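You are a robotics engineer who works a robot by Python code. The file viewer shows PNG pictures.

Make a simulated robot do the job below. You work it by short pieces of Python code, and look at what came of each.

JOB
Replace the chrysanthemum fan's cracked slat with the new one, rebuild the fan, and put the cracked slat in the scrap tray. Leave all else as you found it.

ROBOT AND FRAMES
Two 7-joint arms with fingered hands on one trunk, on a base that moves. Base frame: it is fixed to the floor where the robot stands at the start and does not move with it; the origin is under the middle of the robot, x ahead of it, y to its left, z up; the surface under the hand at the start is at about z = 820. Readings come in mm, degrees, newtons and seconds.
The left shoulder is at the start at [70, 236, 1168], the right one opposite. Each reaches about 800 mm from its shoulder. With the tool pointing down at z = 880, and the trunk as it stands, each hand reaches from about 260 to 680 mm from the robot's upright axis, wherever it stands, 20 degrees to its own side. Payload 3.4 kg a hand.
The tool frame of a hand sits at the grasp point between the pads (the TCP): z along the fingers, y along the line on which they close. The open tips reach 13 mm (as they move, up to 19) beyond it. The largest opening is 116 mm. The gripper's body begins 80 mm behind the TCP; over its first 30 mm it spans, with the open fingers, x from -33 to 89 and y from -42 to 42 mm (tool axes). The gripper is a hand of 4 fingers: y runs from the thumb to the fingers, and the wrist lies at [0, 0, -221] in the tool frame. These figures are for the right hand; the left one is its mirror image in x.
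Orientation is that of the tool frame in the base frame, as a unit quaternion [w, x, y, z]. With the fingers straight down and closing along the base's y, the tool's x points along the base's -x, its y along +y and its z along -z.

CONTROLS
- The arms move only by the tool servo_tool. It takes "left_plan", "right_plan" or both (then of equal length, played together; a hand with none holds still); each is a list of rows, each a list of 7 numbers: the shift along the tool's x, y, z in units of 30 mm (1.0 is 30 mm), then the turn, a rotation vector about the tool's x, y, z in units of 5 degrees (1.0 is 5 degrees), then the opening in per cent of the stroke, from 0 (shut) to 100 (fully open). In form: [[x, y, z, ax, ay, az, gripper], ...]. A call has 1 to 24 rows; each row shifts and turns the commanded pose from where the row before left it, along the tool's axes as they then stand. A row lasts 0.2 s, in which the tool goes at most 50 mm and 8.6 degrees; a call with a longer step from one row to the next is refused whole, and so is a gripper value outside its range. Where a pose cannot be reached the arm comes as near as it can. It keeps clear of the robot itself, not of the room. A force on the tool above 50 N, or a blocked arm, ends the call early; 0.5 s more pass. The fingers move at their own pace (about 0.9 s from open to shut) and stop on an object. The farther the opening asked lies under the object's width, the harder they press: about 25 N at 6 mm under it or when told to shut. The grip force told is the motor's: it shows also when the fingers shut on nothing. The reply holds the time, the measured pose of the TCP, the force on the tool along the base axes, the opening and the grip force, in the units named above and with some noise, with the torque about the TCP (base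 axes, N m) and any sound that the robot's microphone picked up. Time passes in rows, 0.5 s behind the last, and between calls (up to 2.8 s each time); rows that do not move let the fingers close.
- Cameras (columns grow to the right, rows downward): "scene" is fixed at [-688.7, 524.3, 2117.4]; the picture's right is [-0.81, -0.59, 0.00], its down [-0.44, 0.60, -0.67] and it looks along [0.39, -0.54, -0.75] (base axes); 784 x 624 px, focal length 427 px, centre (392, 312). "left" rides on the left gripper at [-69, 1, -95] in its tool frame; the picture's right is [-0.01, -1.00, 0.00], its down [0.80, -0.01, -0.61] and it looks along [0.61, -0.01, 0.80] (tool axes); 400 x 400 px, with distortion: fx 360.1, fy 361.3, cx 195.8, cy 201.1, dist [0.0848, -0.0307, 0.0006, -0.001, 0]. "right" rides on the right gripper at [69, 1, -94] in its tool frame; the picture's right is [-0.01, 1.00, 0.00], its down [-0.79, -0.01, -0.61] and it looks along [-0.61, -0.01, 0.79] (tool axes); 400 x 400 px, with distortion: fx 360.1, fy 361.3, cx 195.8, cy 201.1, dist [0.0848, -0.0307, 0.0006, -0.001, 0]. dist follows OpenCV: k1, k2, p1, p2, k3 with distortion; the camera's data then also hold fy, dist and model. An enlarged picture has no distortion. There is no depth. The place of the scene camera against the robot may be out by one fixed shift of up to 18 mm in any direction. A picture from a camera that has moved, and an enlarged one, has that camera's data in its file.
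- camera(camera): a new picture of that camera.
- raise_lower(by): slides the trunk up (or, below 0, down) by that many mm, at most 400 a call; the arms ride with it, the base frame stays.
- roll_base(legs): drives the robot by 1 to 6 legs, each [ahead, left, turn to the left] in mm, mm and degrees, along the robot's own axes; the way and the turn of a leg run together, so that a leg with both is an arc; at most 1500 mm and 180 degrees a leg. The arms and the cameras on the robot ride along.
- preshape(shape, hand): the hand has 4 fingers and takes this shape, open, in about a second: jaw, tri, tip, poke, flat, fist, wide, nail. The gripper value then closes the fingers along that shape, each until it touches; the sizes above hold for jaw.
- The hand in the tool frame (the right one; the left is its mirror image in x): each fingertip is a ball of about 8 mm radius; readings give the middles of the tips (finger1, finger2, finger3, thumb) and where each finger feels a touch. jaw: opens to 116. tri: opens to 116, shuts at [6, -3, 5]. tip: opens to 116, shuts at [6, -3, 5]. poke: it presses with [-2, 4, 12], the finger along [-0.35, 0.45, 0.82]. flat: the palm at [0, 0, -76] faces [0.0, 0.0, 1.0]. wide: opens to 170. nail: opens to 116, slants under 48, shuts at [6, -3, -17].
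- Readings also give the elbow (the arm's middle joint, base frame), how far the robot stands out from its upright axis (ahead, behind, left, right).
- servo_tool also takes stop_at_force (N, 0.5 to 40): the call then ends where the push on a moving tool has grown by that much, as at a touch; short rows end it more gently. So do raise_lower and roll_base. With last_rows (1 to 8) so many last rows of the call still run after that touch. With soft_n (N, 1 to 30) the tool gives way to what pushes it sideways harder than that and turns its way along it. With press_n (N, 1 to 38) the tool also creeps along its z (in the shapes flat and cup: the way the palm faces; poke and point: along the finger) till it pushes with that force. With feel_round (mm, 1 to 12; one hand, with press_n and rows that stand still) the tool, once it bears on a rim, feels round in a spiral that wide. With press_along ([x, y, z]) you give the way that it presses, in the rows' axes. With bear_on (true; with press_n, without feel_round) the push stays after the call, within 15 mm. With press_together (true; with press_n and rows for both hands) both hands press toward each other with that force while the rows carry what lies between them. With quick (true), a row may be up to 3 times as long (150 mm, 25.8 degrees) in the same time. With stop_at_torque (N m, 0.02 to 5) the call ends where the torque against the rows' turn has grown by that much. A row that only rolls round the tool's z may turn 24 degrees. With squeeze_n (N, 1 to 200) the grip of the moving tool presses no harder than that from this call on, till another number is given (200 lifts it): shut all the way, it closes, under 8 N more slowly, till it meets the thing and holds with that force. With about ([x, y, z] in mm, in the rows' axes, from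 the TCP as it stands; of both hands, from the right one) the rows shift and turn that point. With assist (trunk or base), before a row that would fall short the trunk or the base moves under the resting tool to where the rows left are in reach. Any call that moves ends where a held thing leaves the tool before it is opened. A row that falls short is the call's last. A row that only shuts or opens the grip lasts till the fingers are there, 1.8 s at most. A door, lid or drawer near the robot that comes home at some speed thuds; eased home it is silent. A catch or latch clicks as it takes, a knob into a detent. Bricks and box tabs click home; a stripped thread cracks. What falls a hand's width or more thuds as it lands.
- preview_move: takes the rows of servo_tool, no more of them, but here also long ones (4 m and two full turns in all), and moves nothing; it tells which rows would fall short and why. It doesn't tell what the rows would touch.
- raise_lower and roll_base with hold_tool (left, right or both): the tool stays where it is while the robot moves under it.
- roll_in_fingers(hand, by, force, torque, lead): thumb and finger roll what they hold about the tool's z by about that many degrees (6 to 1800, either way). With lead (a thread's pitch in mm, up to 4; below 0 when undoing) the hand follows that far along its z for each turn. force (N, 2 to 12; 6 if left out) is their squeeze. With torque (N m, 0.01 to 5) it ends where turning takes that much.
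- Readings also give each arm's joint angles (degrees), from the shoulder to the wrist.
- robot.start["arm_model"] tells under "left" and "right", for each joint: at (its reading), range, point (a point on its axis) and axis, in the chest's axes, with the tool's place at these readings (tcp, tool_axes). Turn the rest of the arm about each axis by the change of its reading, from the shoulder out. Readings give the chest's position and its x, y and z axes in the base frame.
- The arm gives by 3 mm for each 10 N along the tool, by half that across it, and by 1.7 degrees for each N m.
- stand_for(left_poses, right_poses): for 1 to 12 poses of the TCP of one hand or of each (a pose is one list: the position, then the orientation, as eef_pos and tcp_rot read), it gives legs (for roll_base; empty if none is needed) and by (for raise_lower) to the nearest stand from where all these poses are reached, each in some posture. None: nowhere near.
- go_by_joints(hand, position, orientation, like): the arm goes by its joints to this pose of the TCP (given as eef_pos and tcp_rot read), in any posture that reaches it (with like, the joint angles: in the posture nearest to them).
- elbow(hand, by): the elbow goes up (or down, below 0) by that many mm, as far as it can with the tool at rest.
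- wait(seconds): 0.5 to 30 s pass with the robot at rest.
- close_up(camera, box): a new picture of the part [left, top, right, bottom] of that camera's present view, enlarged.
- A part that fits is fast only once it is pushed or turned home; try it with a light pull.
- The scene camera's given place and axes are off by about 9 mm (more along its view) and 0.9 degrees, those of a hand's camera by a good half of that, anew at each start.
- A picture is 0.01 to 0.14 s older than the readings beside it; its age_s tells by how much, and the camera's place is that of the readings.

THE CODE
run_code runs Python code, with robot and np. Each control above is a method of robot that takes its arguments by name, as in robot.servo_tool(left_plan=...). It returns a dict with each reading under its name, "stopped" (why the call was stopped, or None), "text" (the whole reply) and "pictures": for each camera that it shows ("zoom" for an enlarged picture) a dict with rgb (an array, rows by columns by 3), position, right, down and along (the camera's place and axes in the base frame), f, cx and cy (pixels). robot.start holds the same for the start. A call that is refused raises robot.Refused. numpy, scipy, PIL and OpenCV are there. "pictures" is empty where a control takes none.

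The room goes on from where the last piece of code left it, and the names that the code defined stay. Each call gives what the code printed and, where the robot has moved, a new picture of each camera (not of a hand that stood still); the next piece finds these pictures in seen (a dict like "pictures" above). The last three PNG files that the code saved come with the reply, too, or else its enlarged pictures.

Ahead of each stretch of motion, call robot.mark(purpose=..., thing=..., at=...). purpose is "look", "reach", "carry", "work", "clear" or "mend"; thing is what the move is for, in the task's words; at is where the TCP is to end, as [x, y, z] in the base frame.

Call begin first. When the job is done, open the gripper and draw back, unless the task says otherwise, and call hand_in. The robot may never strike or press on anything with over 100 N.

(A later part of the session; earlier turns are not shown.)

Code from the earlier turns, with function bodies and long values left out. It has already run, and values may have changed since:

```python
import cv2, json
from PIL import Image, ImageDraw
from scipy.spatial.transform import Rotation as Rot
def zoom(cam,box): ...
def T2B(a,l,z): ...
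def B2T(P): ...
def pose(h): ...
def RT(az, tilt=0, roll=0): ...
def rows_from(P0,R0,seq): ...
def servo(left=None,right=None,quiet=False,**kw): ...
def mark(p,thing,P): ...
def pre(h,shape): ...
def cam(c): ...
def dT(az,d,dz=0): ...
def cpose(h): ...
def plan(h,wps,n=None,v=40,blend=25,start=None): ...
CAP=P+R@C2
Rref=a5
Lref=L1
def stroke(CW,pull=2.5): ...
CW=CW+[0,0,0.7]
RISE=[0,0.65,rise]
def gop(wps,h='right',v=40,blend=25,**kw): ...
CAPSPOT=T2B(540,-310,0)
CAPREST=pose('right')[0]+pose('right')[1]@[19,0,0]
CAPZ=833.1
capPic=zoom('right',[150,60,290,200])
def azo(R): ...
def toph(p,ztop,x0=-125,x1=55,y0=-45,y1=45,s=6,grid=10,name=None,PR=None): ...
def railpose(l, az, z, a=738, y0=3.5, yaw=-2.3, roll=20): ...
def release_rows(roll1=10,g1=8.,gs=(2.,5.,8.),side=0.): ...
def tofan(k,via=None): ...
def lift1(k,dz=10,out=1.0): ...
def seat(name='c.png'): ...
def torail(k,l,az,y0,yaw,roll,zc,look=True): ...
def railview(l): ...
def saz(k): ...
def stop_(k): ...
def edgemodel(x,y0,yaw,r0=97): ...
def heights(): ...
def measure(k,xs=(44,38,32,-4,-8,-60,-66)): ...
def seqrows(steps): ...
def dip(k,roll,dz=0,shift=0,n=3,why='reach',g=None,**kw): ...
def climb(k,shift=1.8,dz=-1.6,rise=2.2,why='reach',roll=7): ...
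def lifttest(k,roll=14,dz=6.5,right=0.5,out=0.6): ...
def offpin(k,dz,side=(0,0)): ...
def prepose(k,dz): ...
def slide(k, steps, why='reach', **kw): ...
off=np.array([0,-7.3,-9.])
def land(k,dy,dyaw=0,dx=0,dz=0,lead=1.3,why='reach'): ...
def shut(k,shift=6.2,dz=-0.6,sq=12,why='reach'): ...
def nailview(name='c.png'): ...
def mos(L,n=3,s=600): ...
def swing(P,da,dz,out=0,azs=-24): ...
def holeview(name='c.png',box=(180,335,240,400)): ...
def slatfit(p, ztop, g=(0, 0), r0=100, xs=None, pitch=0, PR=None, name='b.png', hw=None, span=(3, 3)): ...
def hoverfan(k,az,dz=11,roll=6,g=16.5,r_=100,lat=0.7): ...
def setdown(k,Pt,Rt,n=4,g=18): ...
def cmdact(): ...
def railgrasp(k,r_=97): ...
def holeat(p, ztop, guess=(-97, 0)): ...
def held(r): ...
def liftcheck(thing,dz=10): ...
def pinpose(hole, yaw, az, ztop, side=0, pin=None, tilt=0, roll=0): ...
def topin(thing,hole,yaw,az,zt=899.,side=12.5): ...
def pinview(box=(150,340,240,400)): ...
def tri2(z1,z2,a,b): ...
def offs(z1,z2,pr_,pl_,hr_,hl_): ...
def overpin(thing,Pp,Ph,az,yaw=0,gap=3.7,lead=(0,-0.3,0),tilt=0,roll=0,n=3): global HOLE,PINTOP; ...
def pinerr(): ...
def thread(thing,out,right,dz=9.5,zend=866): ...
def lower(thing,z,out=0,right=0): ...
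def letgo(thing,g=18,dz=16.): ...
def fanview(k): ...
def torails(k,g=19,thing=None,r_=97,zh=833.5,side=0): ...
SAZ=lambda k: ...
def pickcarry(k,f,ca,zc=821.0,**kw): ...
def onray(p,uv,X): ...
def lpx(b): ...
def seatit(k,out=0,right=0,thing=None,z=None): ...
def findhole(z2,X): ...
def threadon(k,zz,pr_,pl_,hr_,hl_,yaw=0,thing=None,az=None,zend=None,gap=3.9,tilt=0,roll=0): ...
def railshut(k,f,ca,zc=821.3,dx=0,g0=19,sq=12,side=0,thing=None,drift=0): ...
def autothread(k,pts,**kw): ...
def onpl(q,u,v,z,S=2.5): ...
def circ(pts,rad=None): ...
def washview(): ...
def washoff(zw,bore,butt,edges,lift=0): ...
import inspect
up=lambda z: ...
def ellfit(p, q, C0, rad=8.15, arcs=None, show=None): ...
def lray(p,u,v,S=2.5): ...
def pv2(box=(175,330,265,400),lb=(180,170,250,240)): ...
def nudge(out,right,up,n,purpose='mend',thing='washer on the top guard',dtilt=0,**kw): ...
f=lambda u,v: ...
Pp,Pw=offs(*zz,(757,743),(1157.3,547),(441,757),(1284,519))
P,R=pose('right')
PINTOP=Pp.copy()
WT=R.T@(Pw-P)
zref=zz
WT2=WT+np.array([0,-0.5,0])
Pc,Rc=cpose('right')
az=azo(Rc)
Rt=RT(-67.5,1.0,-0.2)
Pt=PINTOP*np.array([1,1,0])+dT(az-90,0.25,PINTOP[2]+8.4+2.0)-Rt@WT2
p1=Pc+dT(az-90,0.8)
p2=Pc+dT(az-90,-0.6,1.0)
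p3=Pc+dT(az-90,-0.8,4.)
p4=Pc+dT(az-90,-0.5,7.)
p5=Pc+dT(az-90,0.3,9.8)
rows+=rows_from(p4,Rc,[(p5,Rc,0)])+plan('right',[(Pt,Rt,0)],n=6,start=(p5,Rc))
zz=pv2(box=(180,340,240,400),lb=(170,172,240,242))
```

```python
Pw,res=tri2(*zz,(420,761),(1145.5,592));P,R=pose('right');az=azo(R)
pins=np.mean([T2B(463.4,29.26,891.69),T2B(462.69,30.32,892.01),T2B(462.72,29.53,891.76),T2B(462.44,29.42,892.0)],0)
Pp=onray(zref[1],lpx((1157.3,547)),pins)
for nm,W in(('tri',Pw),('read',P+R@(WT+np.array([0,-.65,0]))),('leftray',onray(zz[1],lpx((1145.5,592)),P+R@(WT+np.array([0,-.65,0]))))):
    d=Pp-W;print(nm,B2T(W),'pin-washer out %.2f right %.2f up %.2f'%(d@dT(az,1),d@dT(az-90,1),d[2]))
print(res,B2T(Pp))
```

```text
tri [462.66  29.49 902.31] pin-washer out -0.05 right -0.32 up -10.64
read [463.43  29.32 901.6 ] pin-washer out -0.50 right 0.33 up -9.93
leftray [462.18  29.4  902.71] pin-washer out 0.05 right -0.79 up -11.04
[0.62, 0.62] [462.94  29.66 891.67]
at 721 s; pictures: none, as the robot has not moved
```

```python
Pc,Rc=cpose('right');az=azo(Rc);d=dT(az,0.2)+dT(az-90,-0.7);mark('carry','top guard with the washer',(Pc+d)*np.array([1,1,0])+np.array([0,0,864.]))
rows=rows_from(Pc,Rc,[(Pc+d+np.array([0,0,-z]),Rc,0) for z in(0.8,2,3.4,4.8,6.2,7.4)])
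r=servo(right=rows,stop_at_force=2.2);print(r['right_fingertips']);cmdact()
zz=pv2(box=(180,340,240,400),lb=(170,172,240,242))
```

```text
right T [500.15 -56.36 879.  ] az -67.5 zax [ 0.01 -0.02 -1.  ] F [0.5, -0.2, 1.1] w 10.7 gf 12.1 q [95.5, 11.7, -106.1, 119.7, -92.7, 75.6, 84.5]
t 722.5 stopped: None ['right_touch: [[23.5, 7.8, -10.1], [-13.6, 7.9, -10.5], [-13.8, -8.4, -10.7], [23.0, -11.1, -9.1]]', "right joints allow a turn about the tool's z of: [90.0, -250.0]"]
[[19.0, 11.8, -18.1], [-19.8, 10.9, -19.2], [-19.7, -11.4, -19.6], [19.6, -13.3, -18.1]]
cmd-act (out,right,up) [ 0.4  1.5 -0.7]
at 722 s; pictures: scene, right, c.png
```

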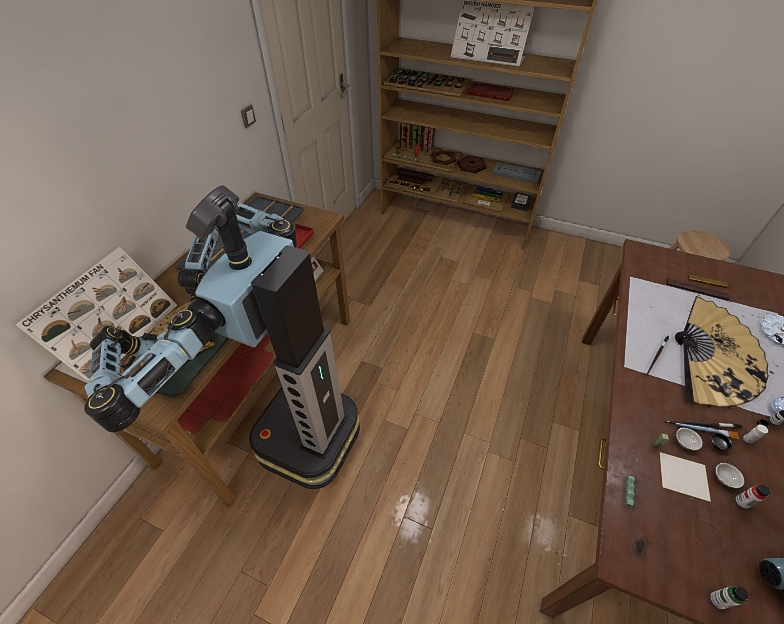

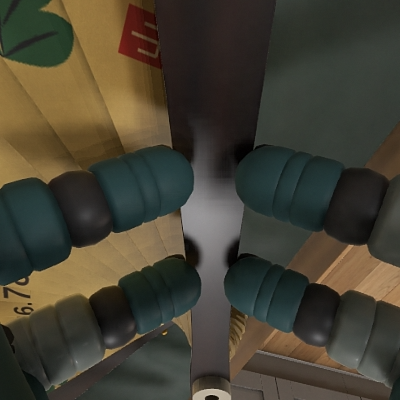

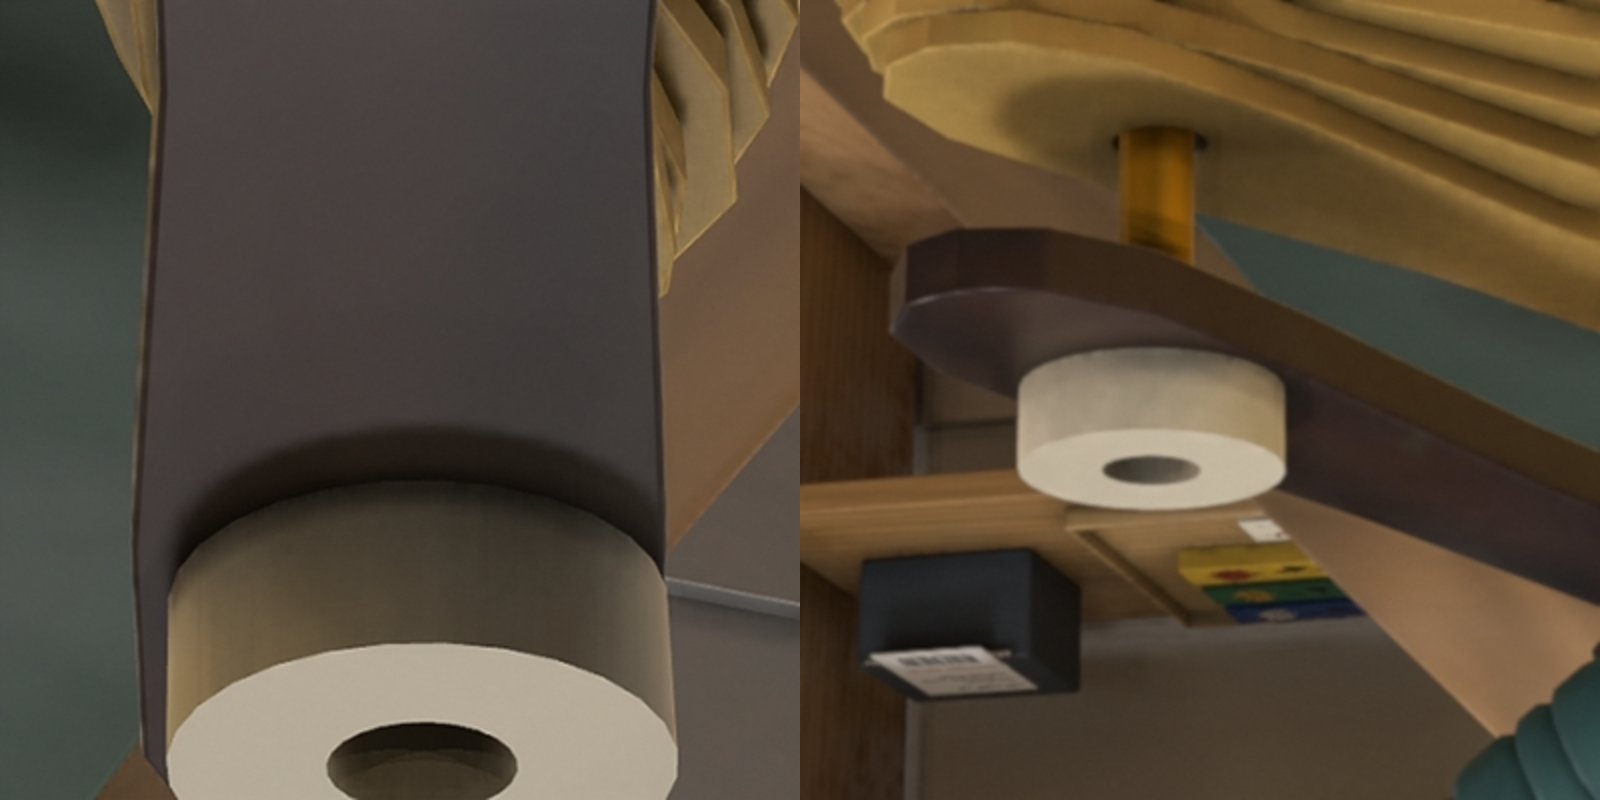

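```python
zt=zoom('left',[285,210,345,260]);Image.fromarray(cv2.resize(np.clip(zt['rgb'][::-1,::-1].astype(float)**0.75*5,0,255).astype('u1'),(1000,1000),interpolation=cv2.INTER_CUBIC)).save('a.png')
pr=cam('right');toph(pr,pose('right')[0][2]+13.5,name='b.png');None
```

```text
at 722 s; pictures: a.png, b.png
```

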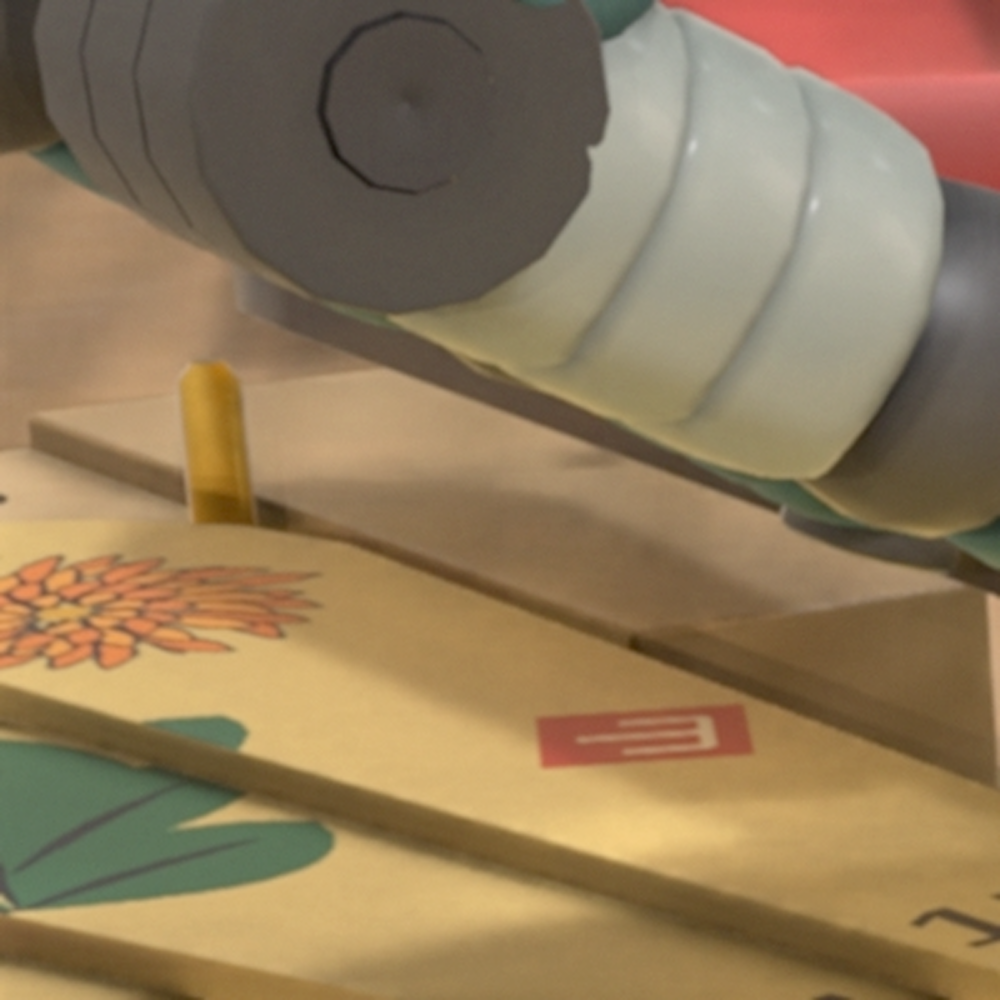

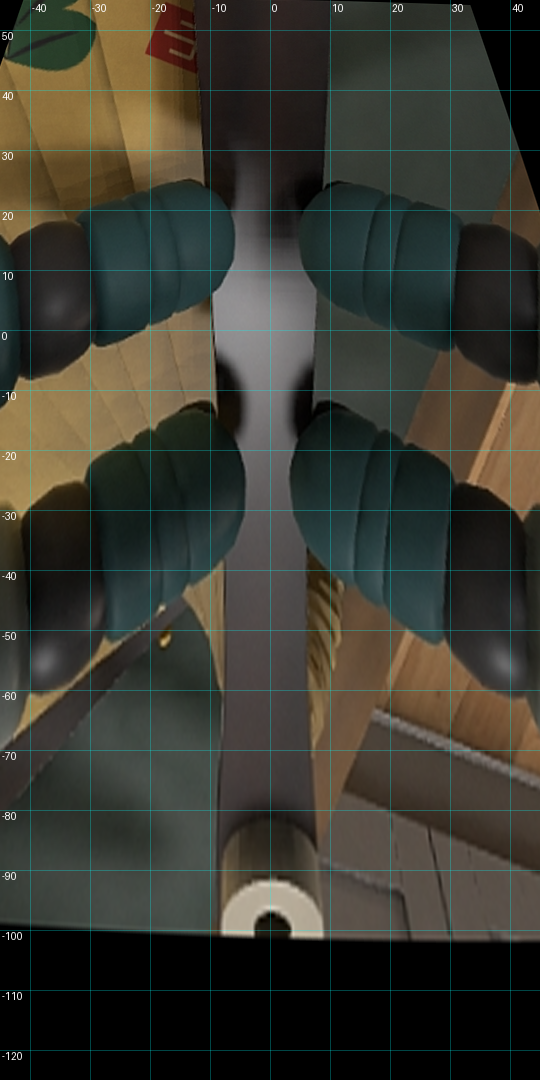

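```python
Pc,Rc=cpose('right');az=azo(Rc);HO=np.array([-93.3,-0.3,-13.]);C=Pc+Rc@HO
Rt=Rot.from_euler('z',-0.6,degrees=True).as_matrix()@Rc;Pt=C-Rt@HO+dT(az-90,-0.3)
mark('carry','top guard with the washer',Pt*np.array([1,1,0])+np.array([0,0,866.5]))
zA=zoom('right',[140,110,300,290])['rgb']
rows=rows_from(Pc,Rc,[(Pt+np.array([0,0,-z]),Rt,0) for z in(0.8,2.5,4.5,6.3)])
r=servo(right=rows,stop_at_force=2.2);print(r['right_fingertips']);cmdact()
zz=pv2(box=(180,340,240,400),lb=(170,160,240,230))
zt=zoom('left',[285,210,345,260]);Image.fromarray(cv2.resize(np.clip(zt['rgb'][::-1,::-1].astype(float)**0.75*5,0,255).astype('u1'),(1000,1000),interpolation=cv2.INTER_CUBIC)).save('a.png')
```

```text
right T [498.84 -57.2  873.  ] az -67.9 zax [ 0.01 -0.02 -1.  ] F [0.5, -0.4, 0.4] w 10.7 gf 12.0 q [94.9, 11.7, -106.9, 119.6, -93.6, 75.1, 85.1]
t 723.7 stopped: None ['right_touch: [[23.3, 9.3, -10.4], [-14.3, 8.1, -9.7], [-14.2, -8.7, -10.1], [23.1, -10.4, -9.0]]', "right joints allow a turn about the tool's z of: [90.0, -250.0]"]
[[19.0, 11.8, -18.1], [-19.8, 10.9, -19.2], [-19.7, -11.4, -19.6], [19.6, -13.3, -18.1]]
cmd-act (out,right,up) [ 0.3  1.  -0.7]
at 724 s; pictures: scene, right, c.png, a.png
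```

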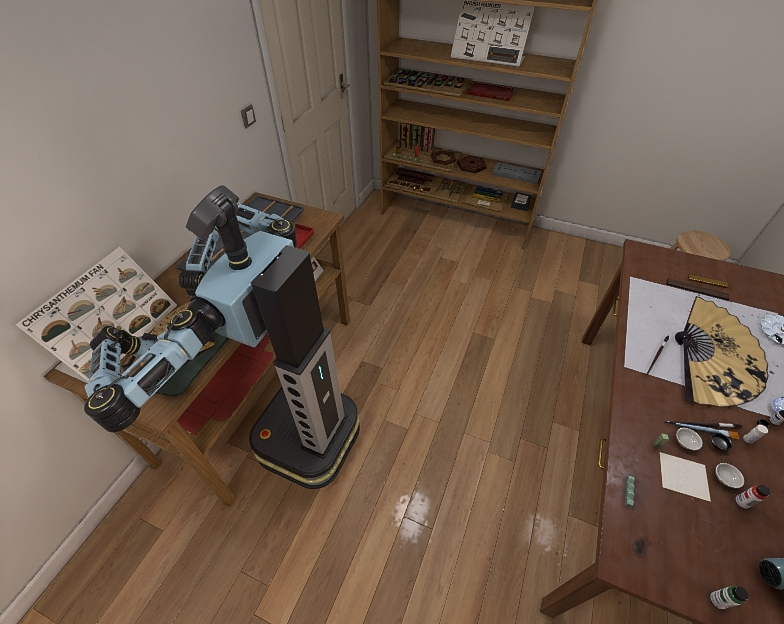

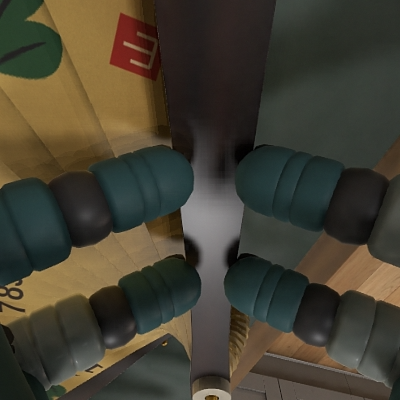

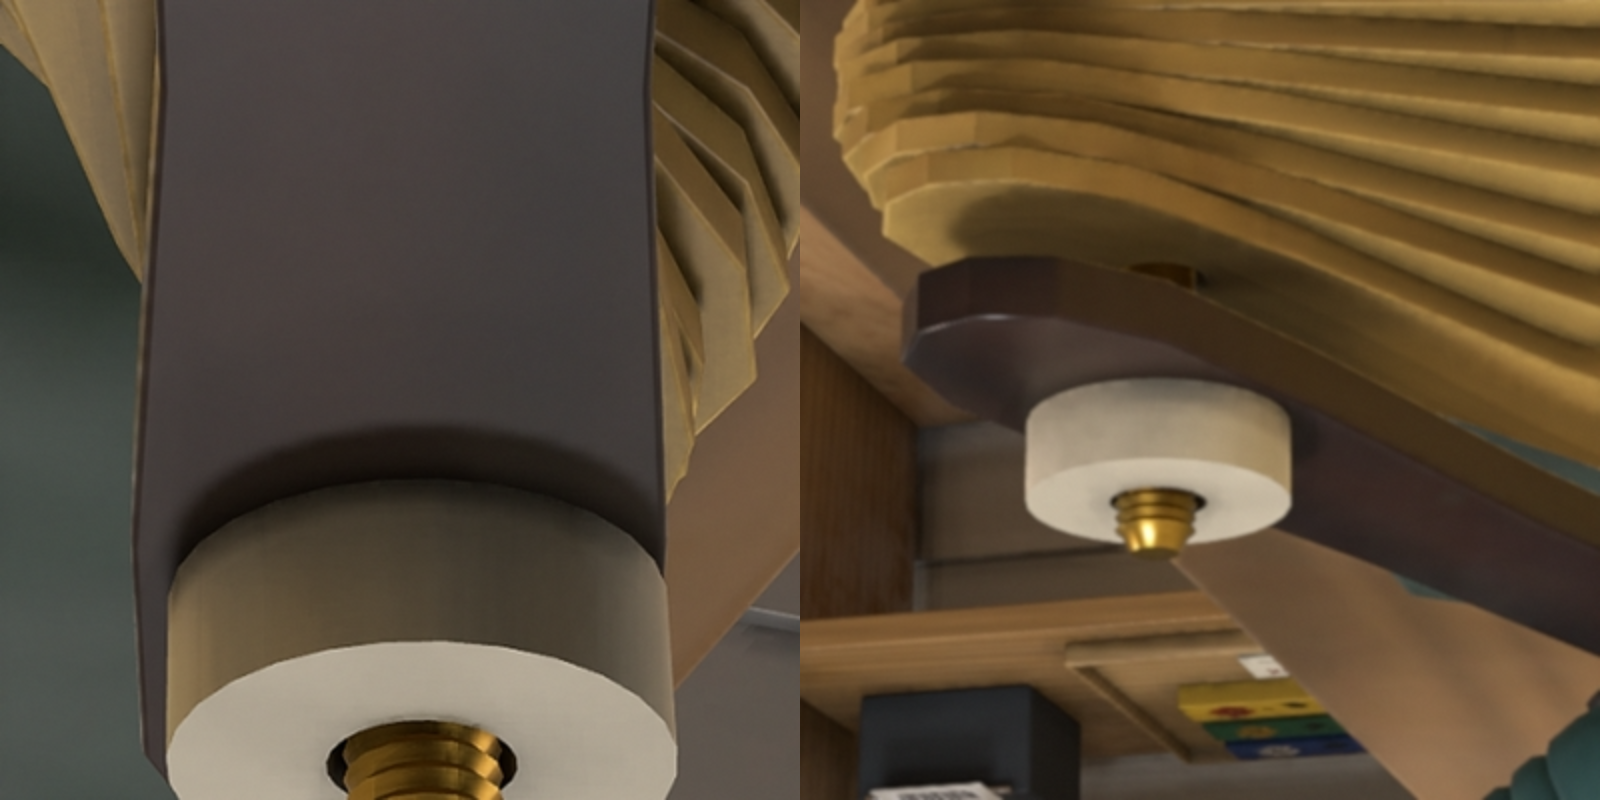

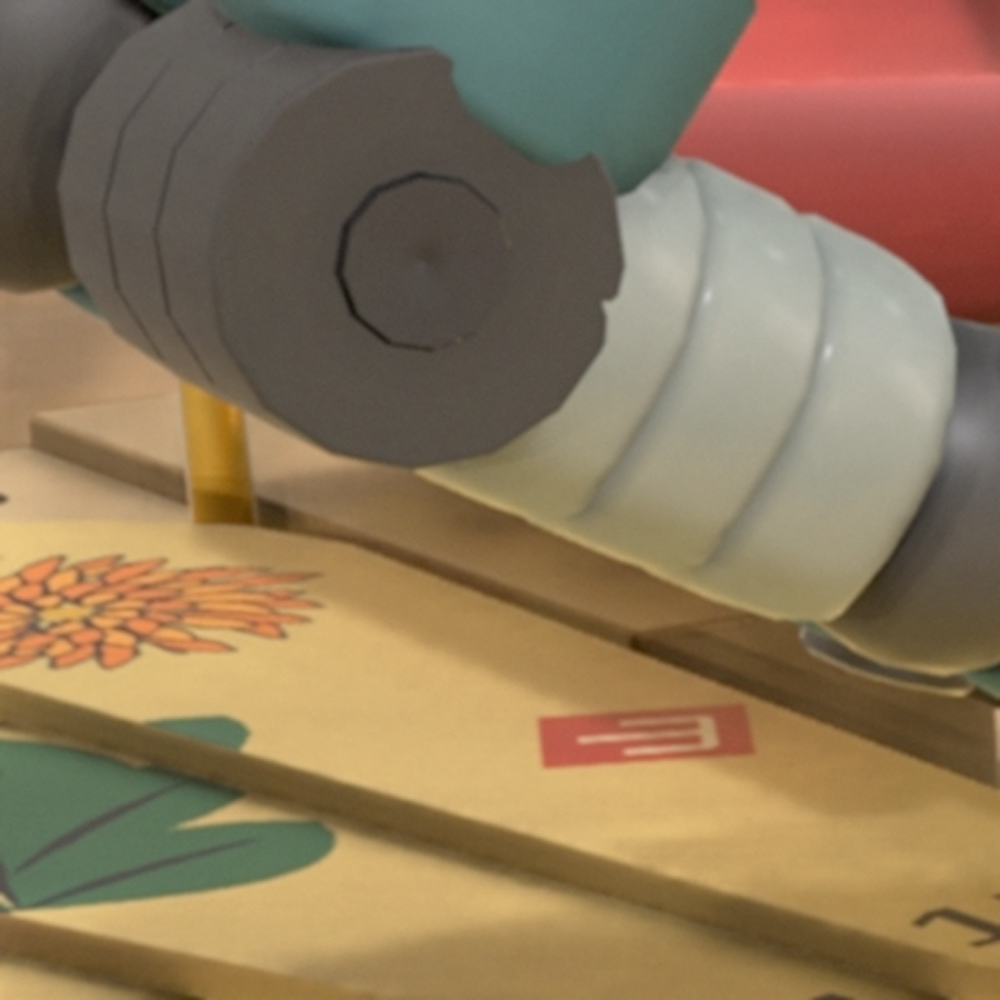

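```python
Pc,Rc=cpose('right')
rows=rows_from(Pc,Rc,[(Pc+np.array([0,0,-z]),Rc,0) for z in(2.2,4.2,5.8)])
r=servo(right=rows,stop_at_force=3);print(r['right_fingertips']);cmdact()
zz=pv2(box=(180,340,240,400),lb=(170,160,240,230))
zt=zoom('left',[230,190,350,270]);Image.fromarray(cv2.resize(np.clip(zt['rgb'][::-1,::-1].astype(float)**0.75*5,0,255).astype('u1'),(1000,1000),interpolation=cv2.INTER_CUBIC)).save('a.png')
```

```text
right T [497.9  -56.78 866.7 ] az -67.9 zax [ 0.01 -0.02 -1.  ] F [-0.9, -1.1, 0.6] w 10.4 gf 12.1 q [94.3, 11.5, -107.6, 119.4, -94.5, 74.5, 85.3]
t 724.6 stopped: None ['right_touch: [[23.2, 9.5, -10.4], [-14.1, 7.4, -9.6], [-13.7, -8.6, -11.5], [23.3, -11.3, -8.4]]', "right joints allow a turn about the tool's z of: [90.0, -250.0]"]
[[19.0, 11.8, -18.1], [-19.8, 10.9, -19.2], [-19.7, -11.4, -19.6], [19.6, -13.3, -18.1]]
cmd-act (out,right,up) [ 1.2  0.1 -0.4]
at 725 s; pictures: scene, right, c.png, a.png
```

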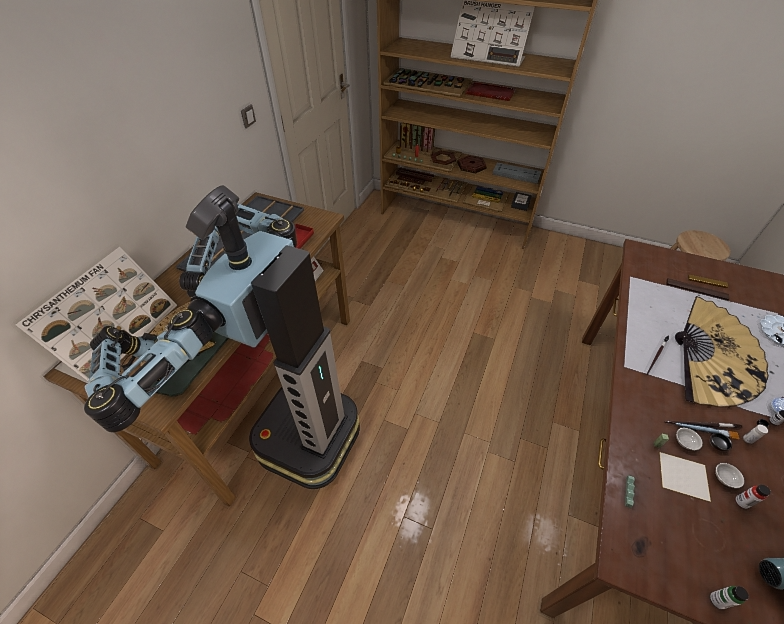

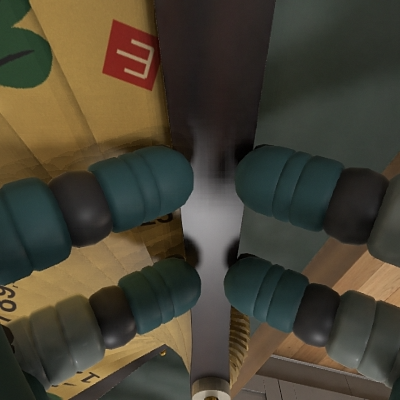

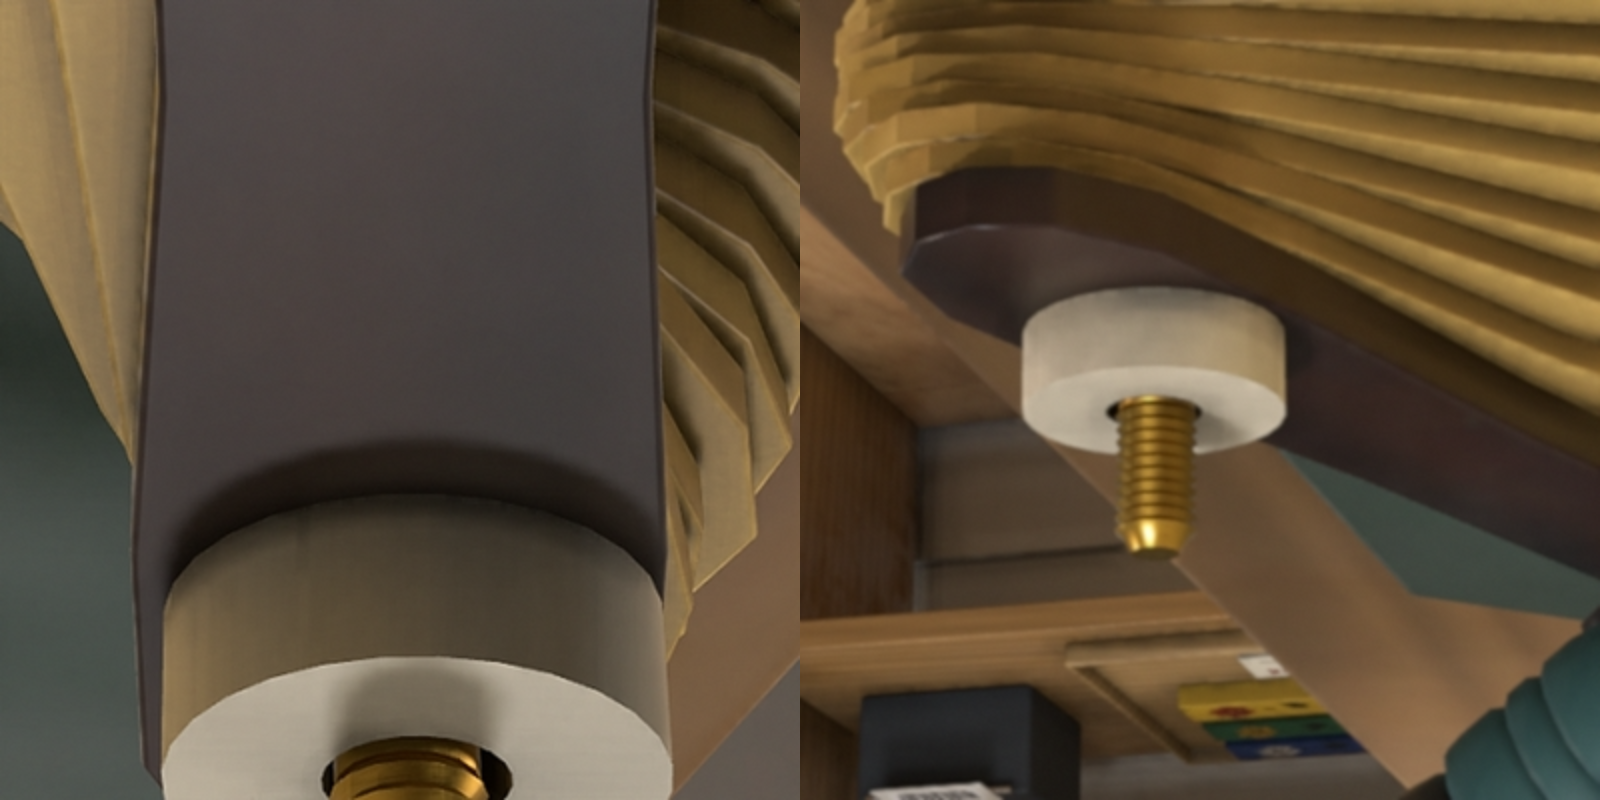

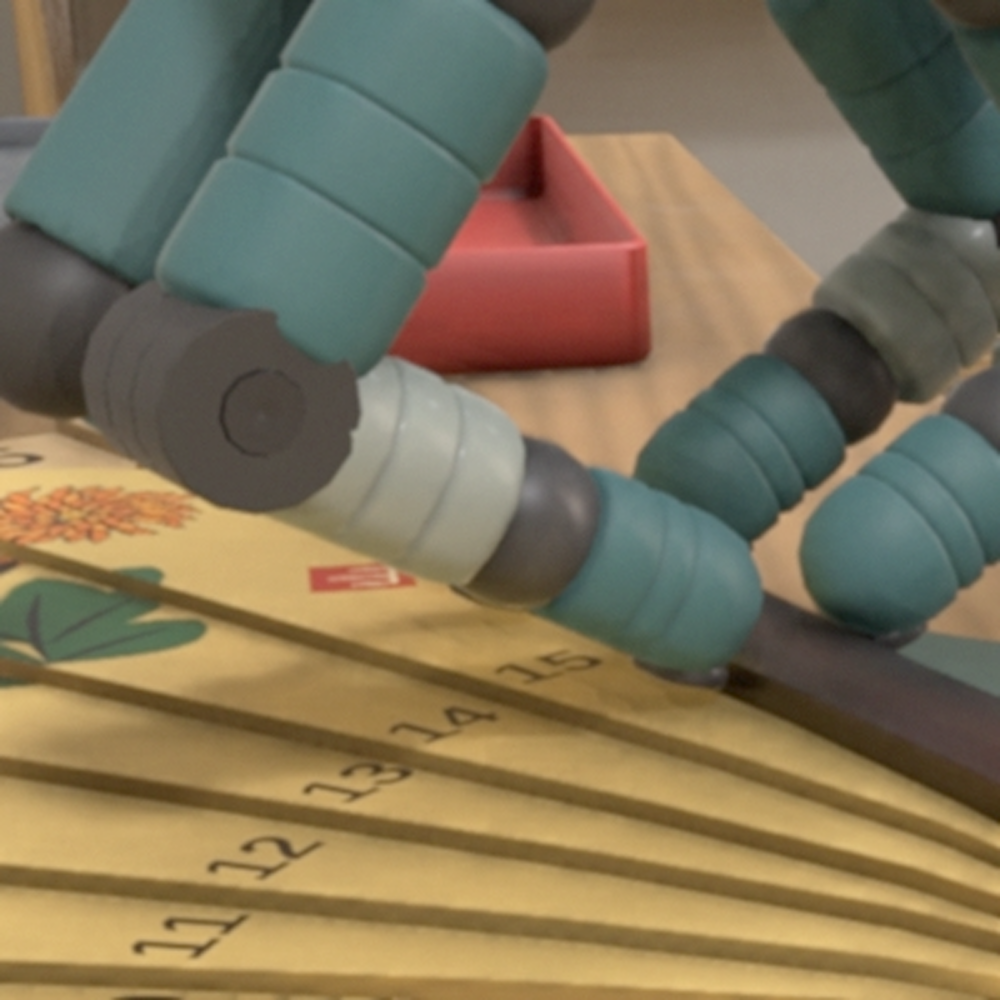

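```python
Pc,Rc=cpose('right');up=lambda z:Pc+np.array([0,0,z]);mark('clear','top guard',up(30.))
r=servo(right=rows_from(Pc,Rc,[(Pc,Rc,10),(up(.5),Rc,20),(up(1.5),Rc,24),(up(7.),Rc,25),(up(18.),Rc,25),(up(30.),Rc,25)]));print(r['right_fingertips'])
zt=zoom('left',[170,110,380,270]);Image.fromarray(cv2.resize(zt['rgb'][::-1,::-1],(1000,1000),interpolation=cv2.INTER_CUBIC)).save('a.png')
zt=zoom('left',[275,205,345,260]);Image.fromarray(cv2.resize(np.clip(zt['rgb'][::-1,::-1].astype(float)**0.75*5,0,255).astype('u1'),(900,900),interpolation=cv2.INTER_CUBIC)).save('b.png')
seat()
```

```text
right T [498.84 -57.2  897.1 ] az -67.9 zax [ 0.01 -0.02 -1.  ] F [-1.2, 0.5, 0.1] w 29.0 gf 0.1 q [97.0, 12.7, -103.7, 120.9, -90.3, 77.3, 84.8]
t 727.0 stopped: None ["right joints allow a turn about the tool's z of: [80.0, -250.0]"]
[[19.2, 21.7, -17.5], [-19.2, 22.0, -16.7], [-19.4, -21.9, -18.1], [18.8, -22.4, -18.7]]
at 727 s; pictures: scene, right, a.png, b.png, c.png
```

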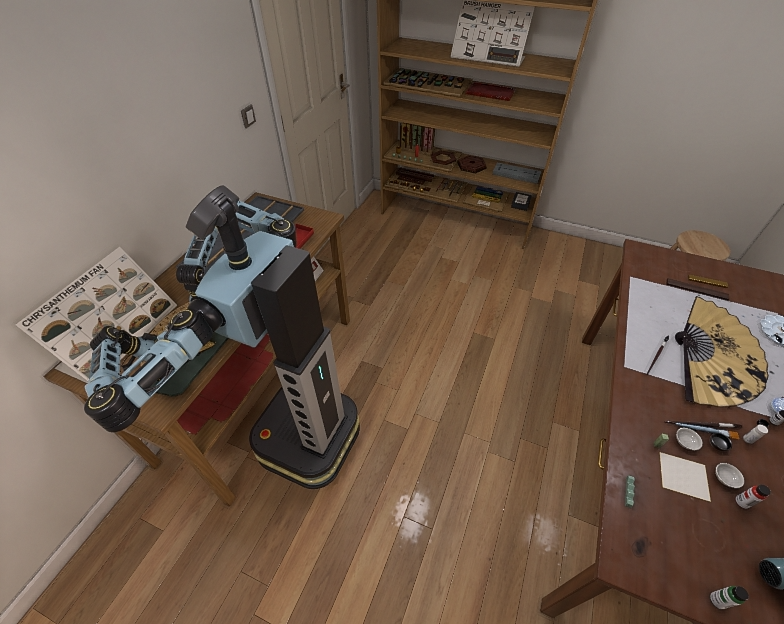

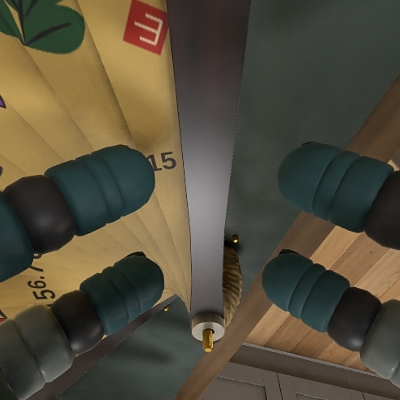

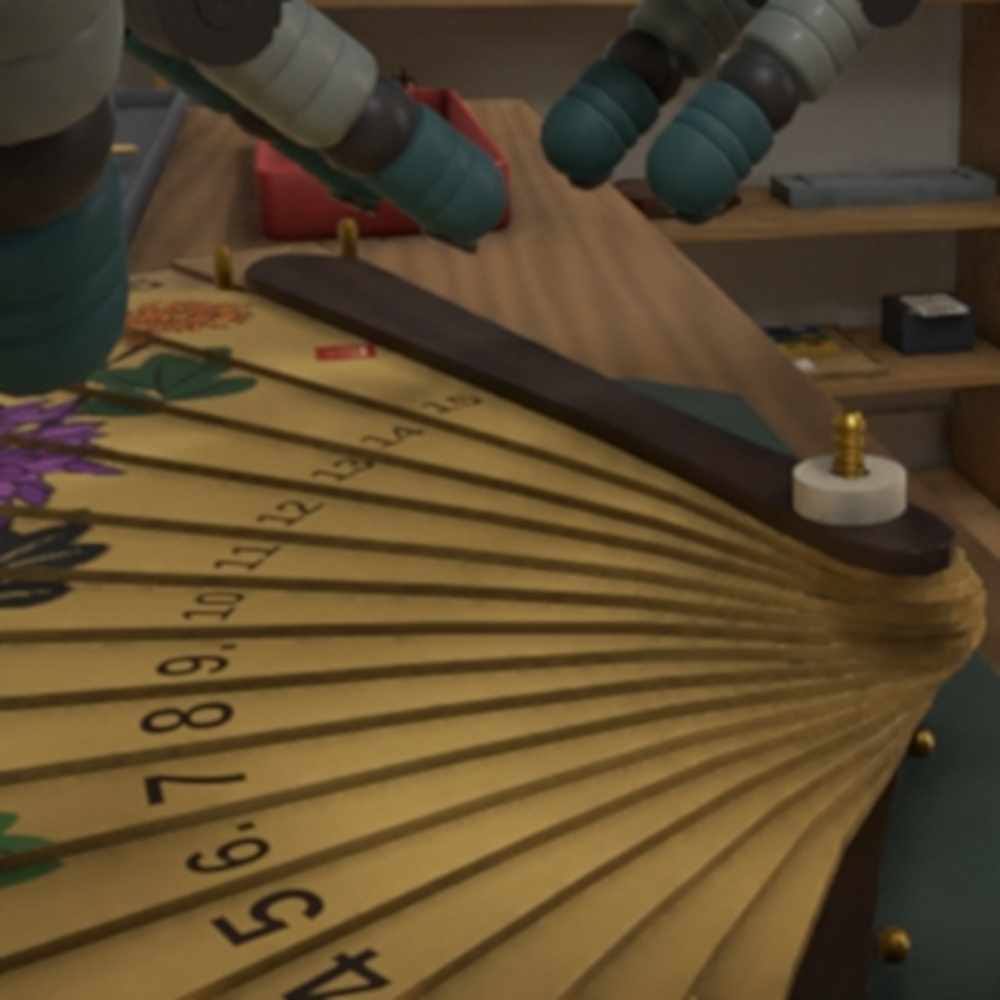

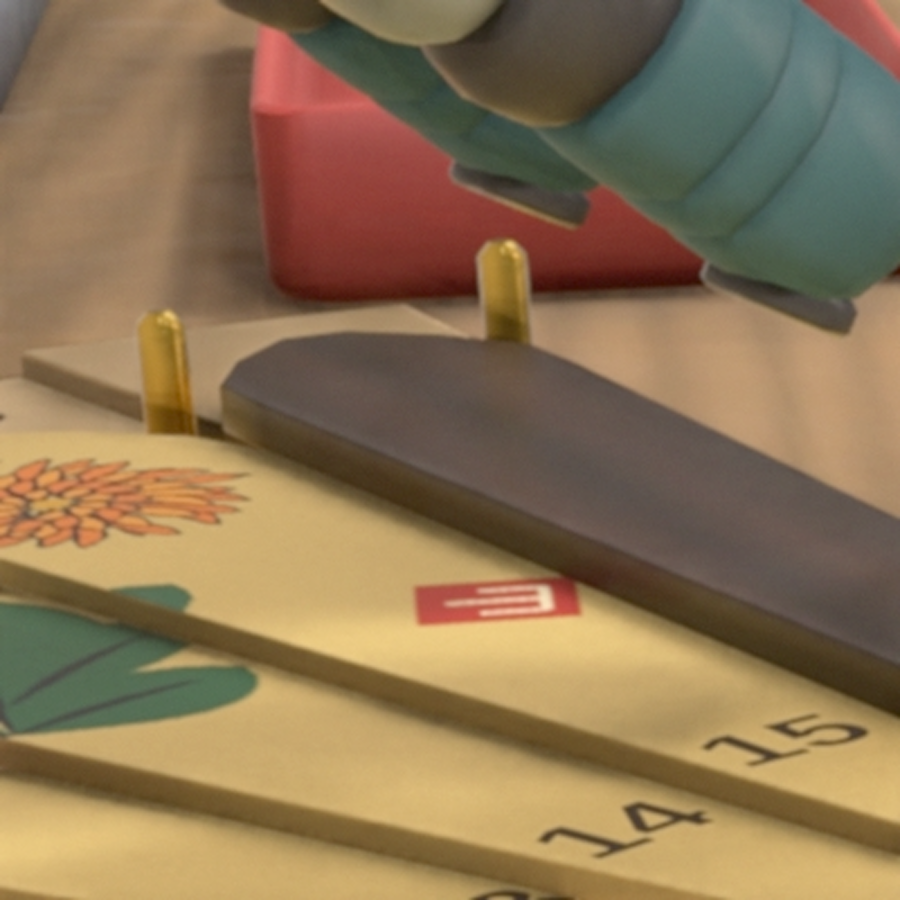

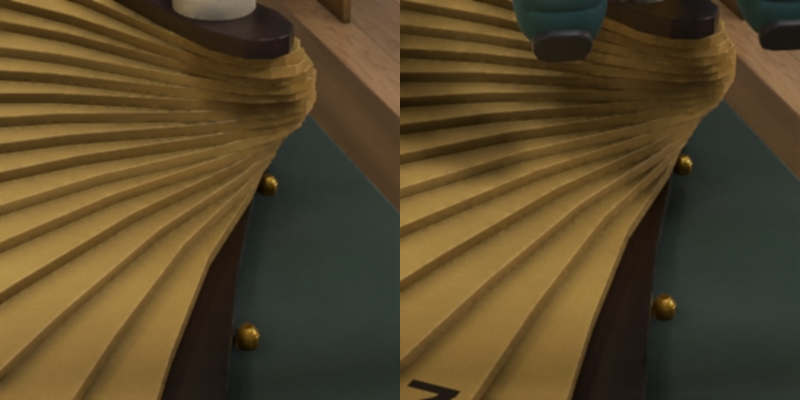

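```python
print('off',off,'CAPREST',CAPREST,type(capPic));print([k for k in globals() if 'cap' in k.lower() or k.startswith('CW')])
import os;print(sorted(os.listdir('.'))[:80]); 
zs=zoom('scene',[10,240,180,410]);Image.fromarray(cv2.resize(zs['rgb'],(1300,int(1300*zs['rgb'].shape[0]/zs['rgb'].shape[1])),interpolation=cv2.INTER_CUBIC)).save('a.png')
cp=capPic['rgb'] if isinstance(capPic,dict) else capPic[0]['rgb']
Image.fromarray(cv2.resize(cp,(800,800))).save('b.png')
Image.fromarray(np.hstack([cv2.resize(Lref['rgb'],(700,700)),cv2.resize(Rref['rgb'],(700,700))])).save('c.png')
```

```text
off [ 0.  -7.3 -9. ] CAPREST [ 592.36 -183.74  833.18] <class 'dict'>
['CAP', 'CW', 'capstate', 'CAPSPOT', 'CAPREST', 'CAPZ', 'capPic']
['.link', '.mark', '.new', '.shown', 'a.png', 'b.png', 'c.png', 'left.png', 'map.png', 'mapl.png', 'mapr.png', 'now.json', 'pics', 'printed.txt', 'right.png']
at 727 s; pictures: a.png, b.png, c.png
```

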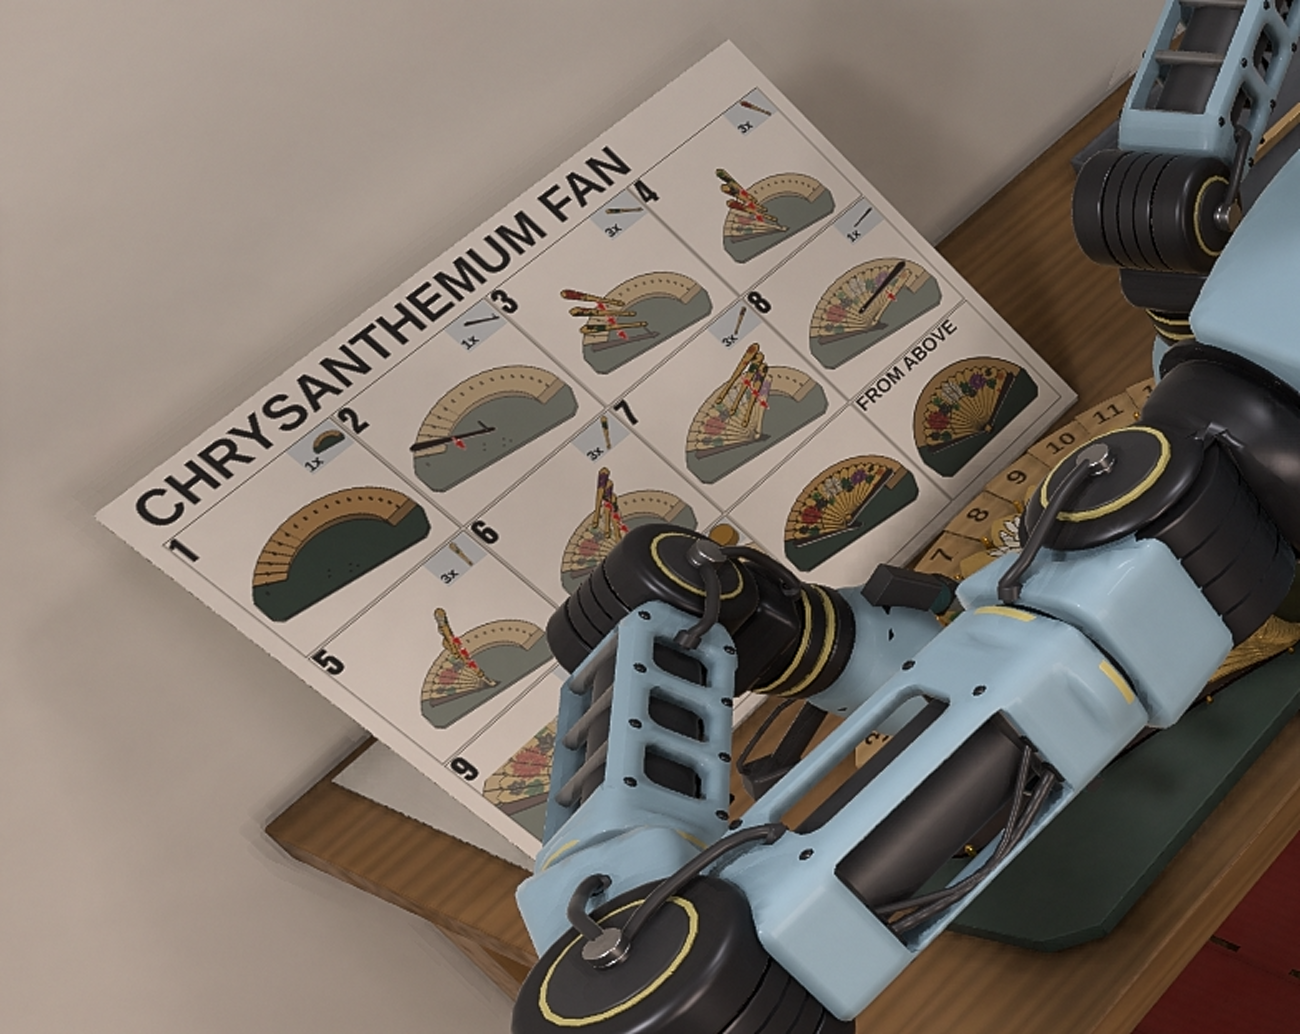

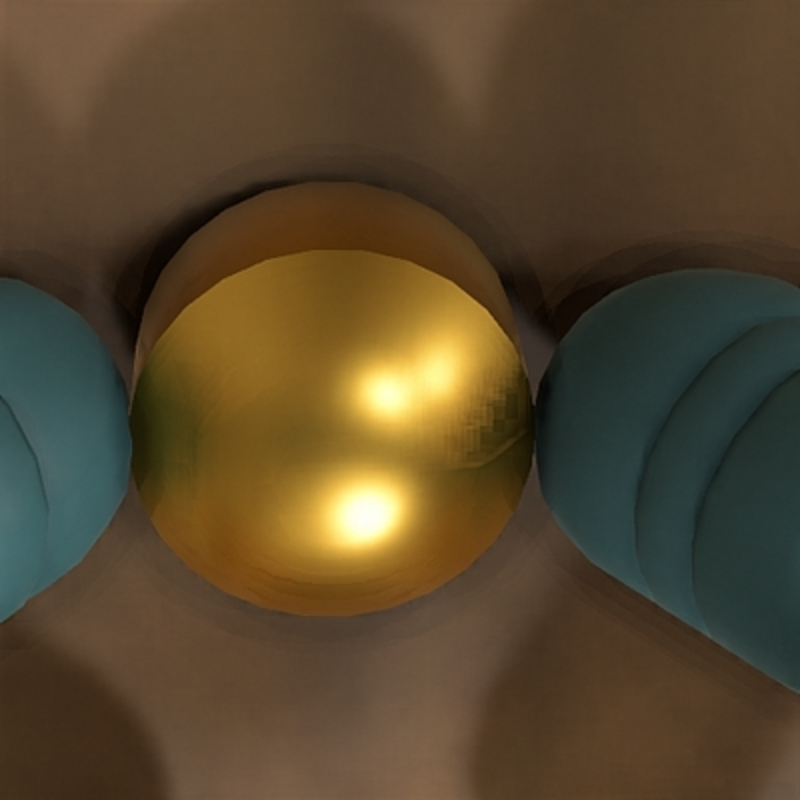

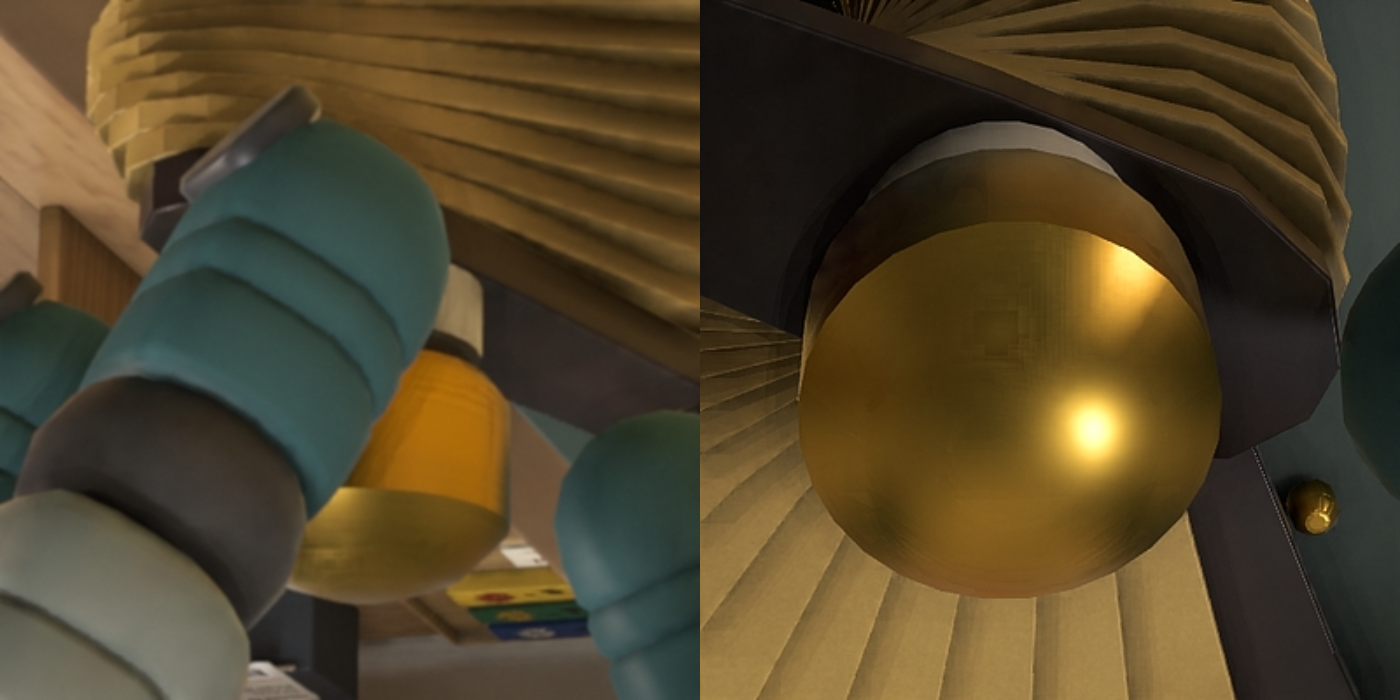

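```python
import linecache
fn=inspect.getsourcefile(stroke) or stroke.__code__.co_filename;print(fn, stroke.__code__.co_filename, washoff.__code__.co_filename)
print(CAP,CW,CAPSPOT,CAPZ,B2T(CAPREST))
keys=[k for k in linecache.cache if os.path.dirname(k)==os.path.dirname(stroke.__code__.co_filename)];print(len(keys),keys[:5],keys[-3:])
```

```text
code62 code62 code292
[441.07 119.57 896.01] [440.59 117.03 899.68] [ 594.62 -184.74    0.  ] 833.1 [ 538.02 -308.53  833.18]
327 ['code0', 'code1', 'code2', 'code3', 'code4'] ['code324', 'code325', 'code326']
at 727 s; pictures: none, as the robot has not moved
```

```python
print(RISE)
OFFC=np.array([19.2,0.1,-2.0]);Rg=RT(-90);Pg=CAPREST*np.array([1,1,0])+np.array([0,0,833.3])-Rg@np.array([19.0,0,0])
mark('reach','cap',Pg)
r=gop([(T2B(535,-150,908),RT(-78),60),(Pg+dT(90,12,52),Rg,100),(Pg+np.array([0,0,40.]),Rg,100)],v=40,blend=25)
r=pre('right','tip')
r=gop([(Pg+np.array([0,0,22.]),Rg,50),(Pg+np.array([0,0,9.]),Rg,30)],v=12,blend=6);print(r['right_fingertips']);cmdact()
zc_=zoom('right',[140,50,290,200]);Image.fromarray(cv2.resize(zc_['rgb'],(1000,1000),interpolation=cv2.INTER_CUBIC)).save('a.png')
```

```text
[0, 0.65, np.float64(1.1414159496145544), np.float64(1.6861997383700873), 2.2, 2.76, 2.53]
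right T [ 540.11 -290.62  874.4 ] az -89.9 zax [-0.  0. -1.] F [-0.1, -0.1, -0.3] w 115.4 gf 0.1 q [98.1, 67.8, -115.4, 136.5, -100.9, 75.4, 68.8]
t 729.1 stopped: None ["right joints allow a turn about the tool's z of: [100.0, -240.0]"]
tip 115.5 [[18.7, 66.9, 4.3], [-18.8, 65.6, 3.9], [-19.5, -65.7, 4.4], [17.5, -66.2, 5.9]]
right T [ 538.14 -288.44  842.8 ] az -90.4 zax [ 0.  0. -1.] F [0.2, -0.1, -1.2] w 55.4 gf 0.0 q [93.5, 66.1, -117.6, 134.6, -106.8, 71.7, 70.7]
t 731.1 stopped: None ["right joints allow a turn about the tool's z of: [100.0, -240.0]"]
[[18.3, 36.9, 5.5], [-18.8, 37.6, 5.5], [-19.0, -35.2, 5.3], [18.7, -35.1, 5.6]]
cmd-act (out,right,up) [0.8 0.5 0.2]
at 731 s; pictures: scene, right, a.png
```

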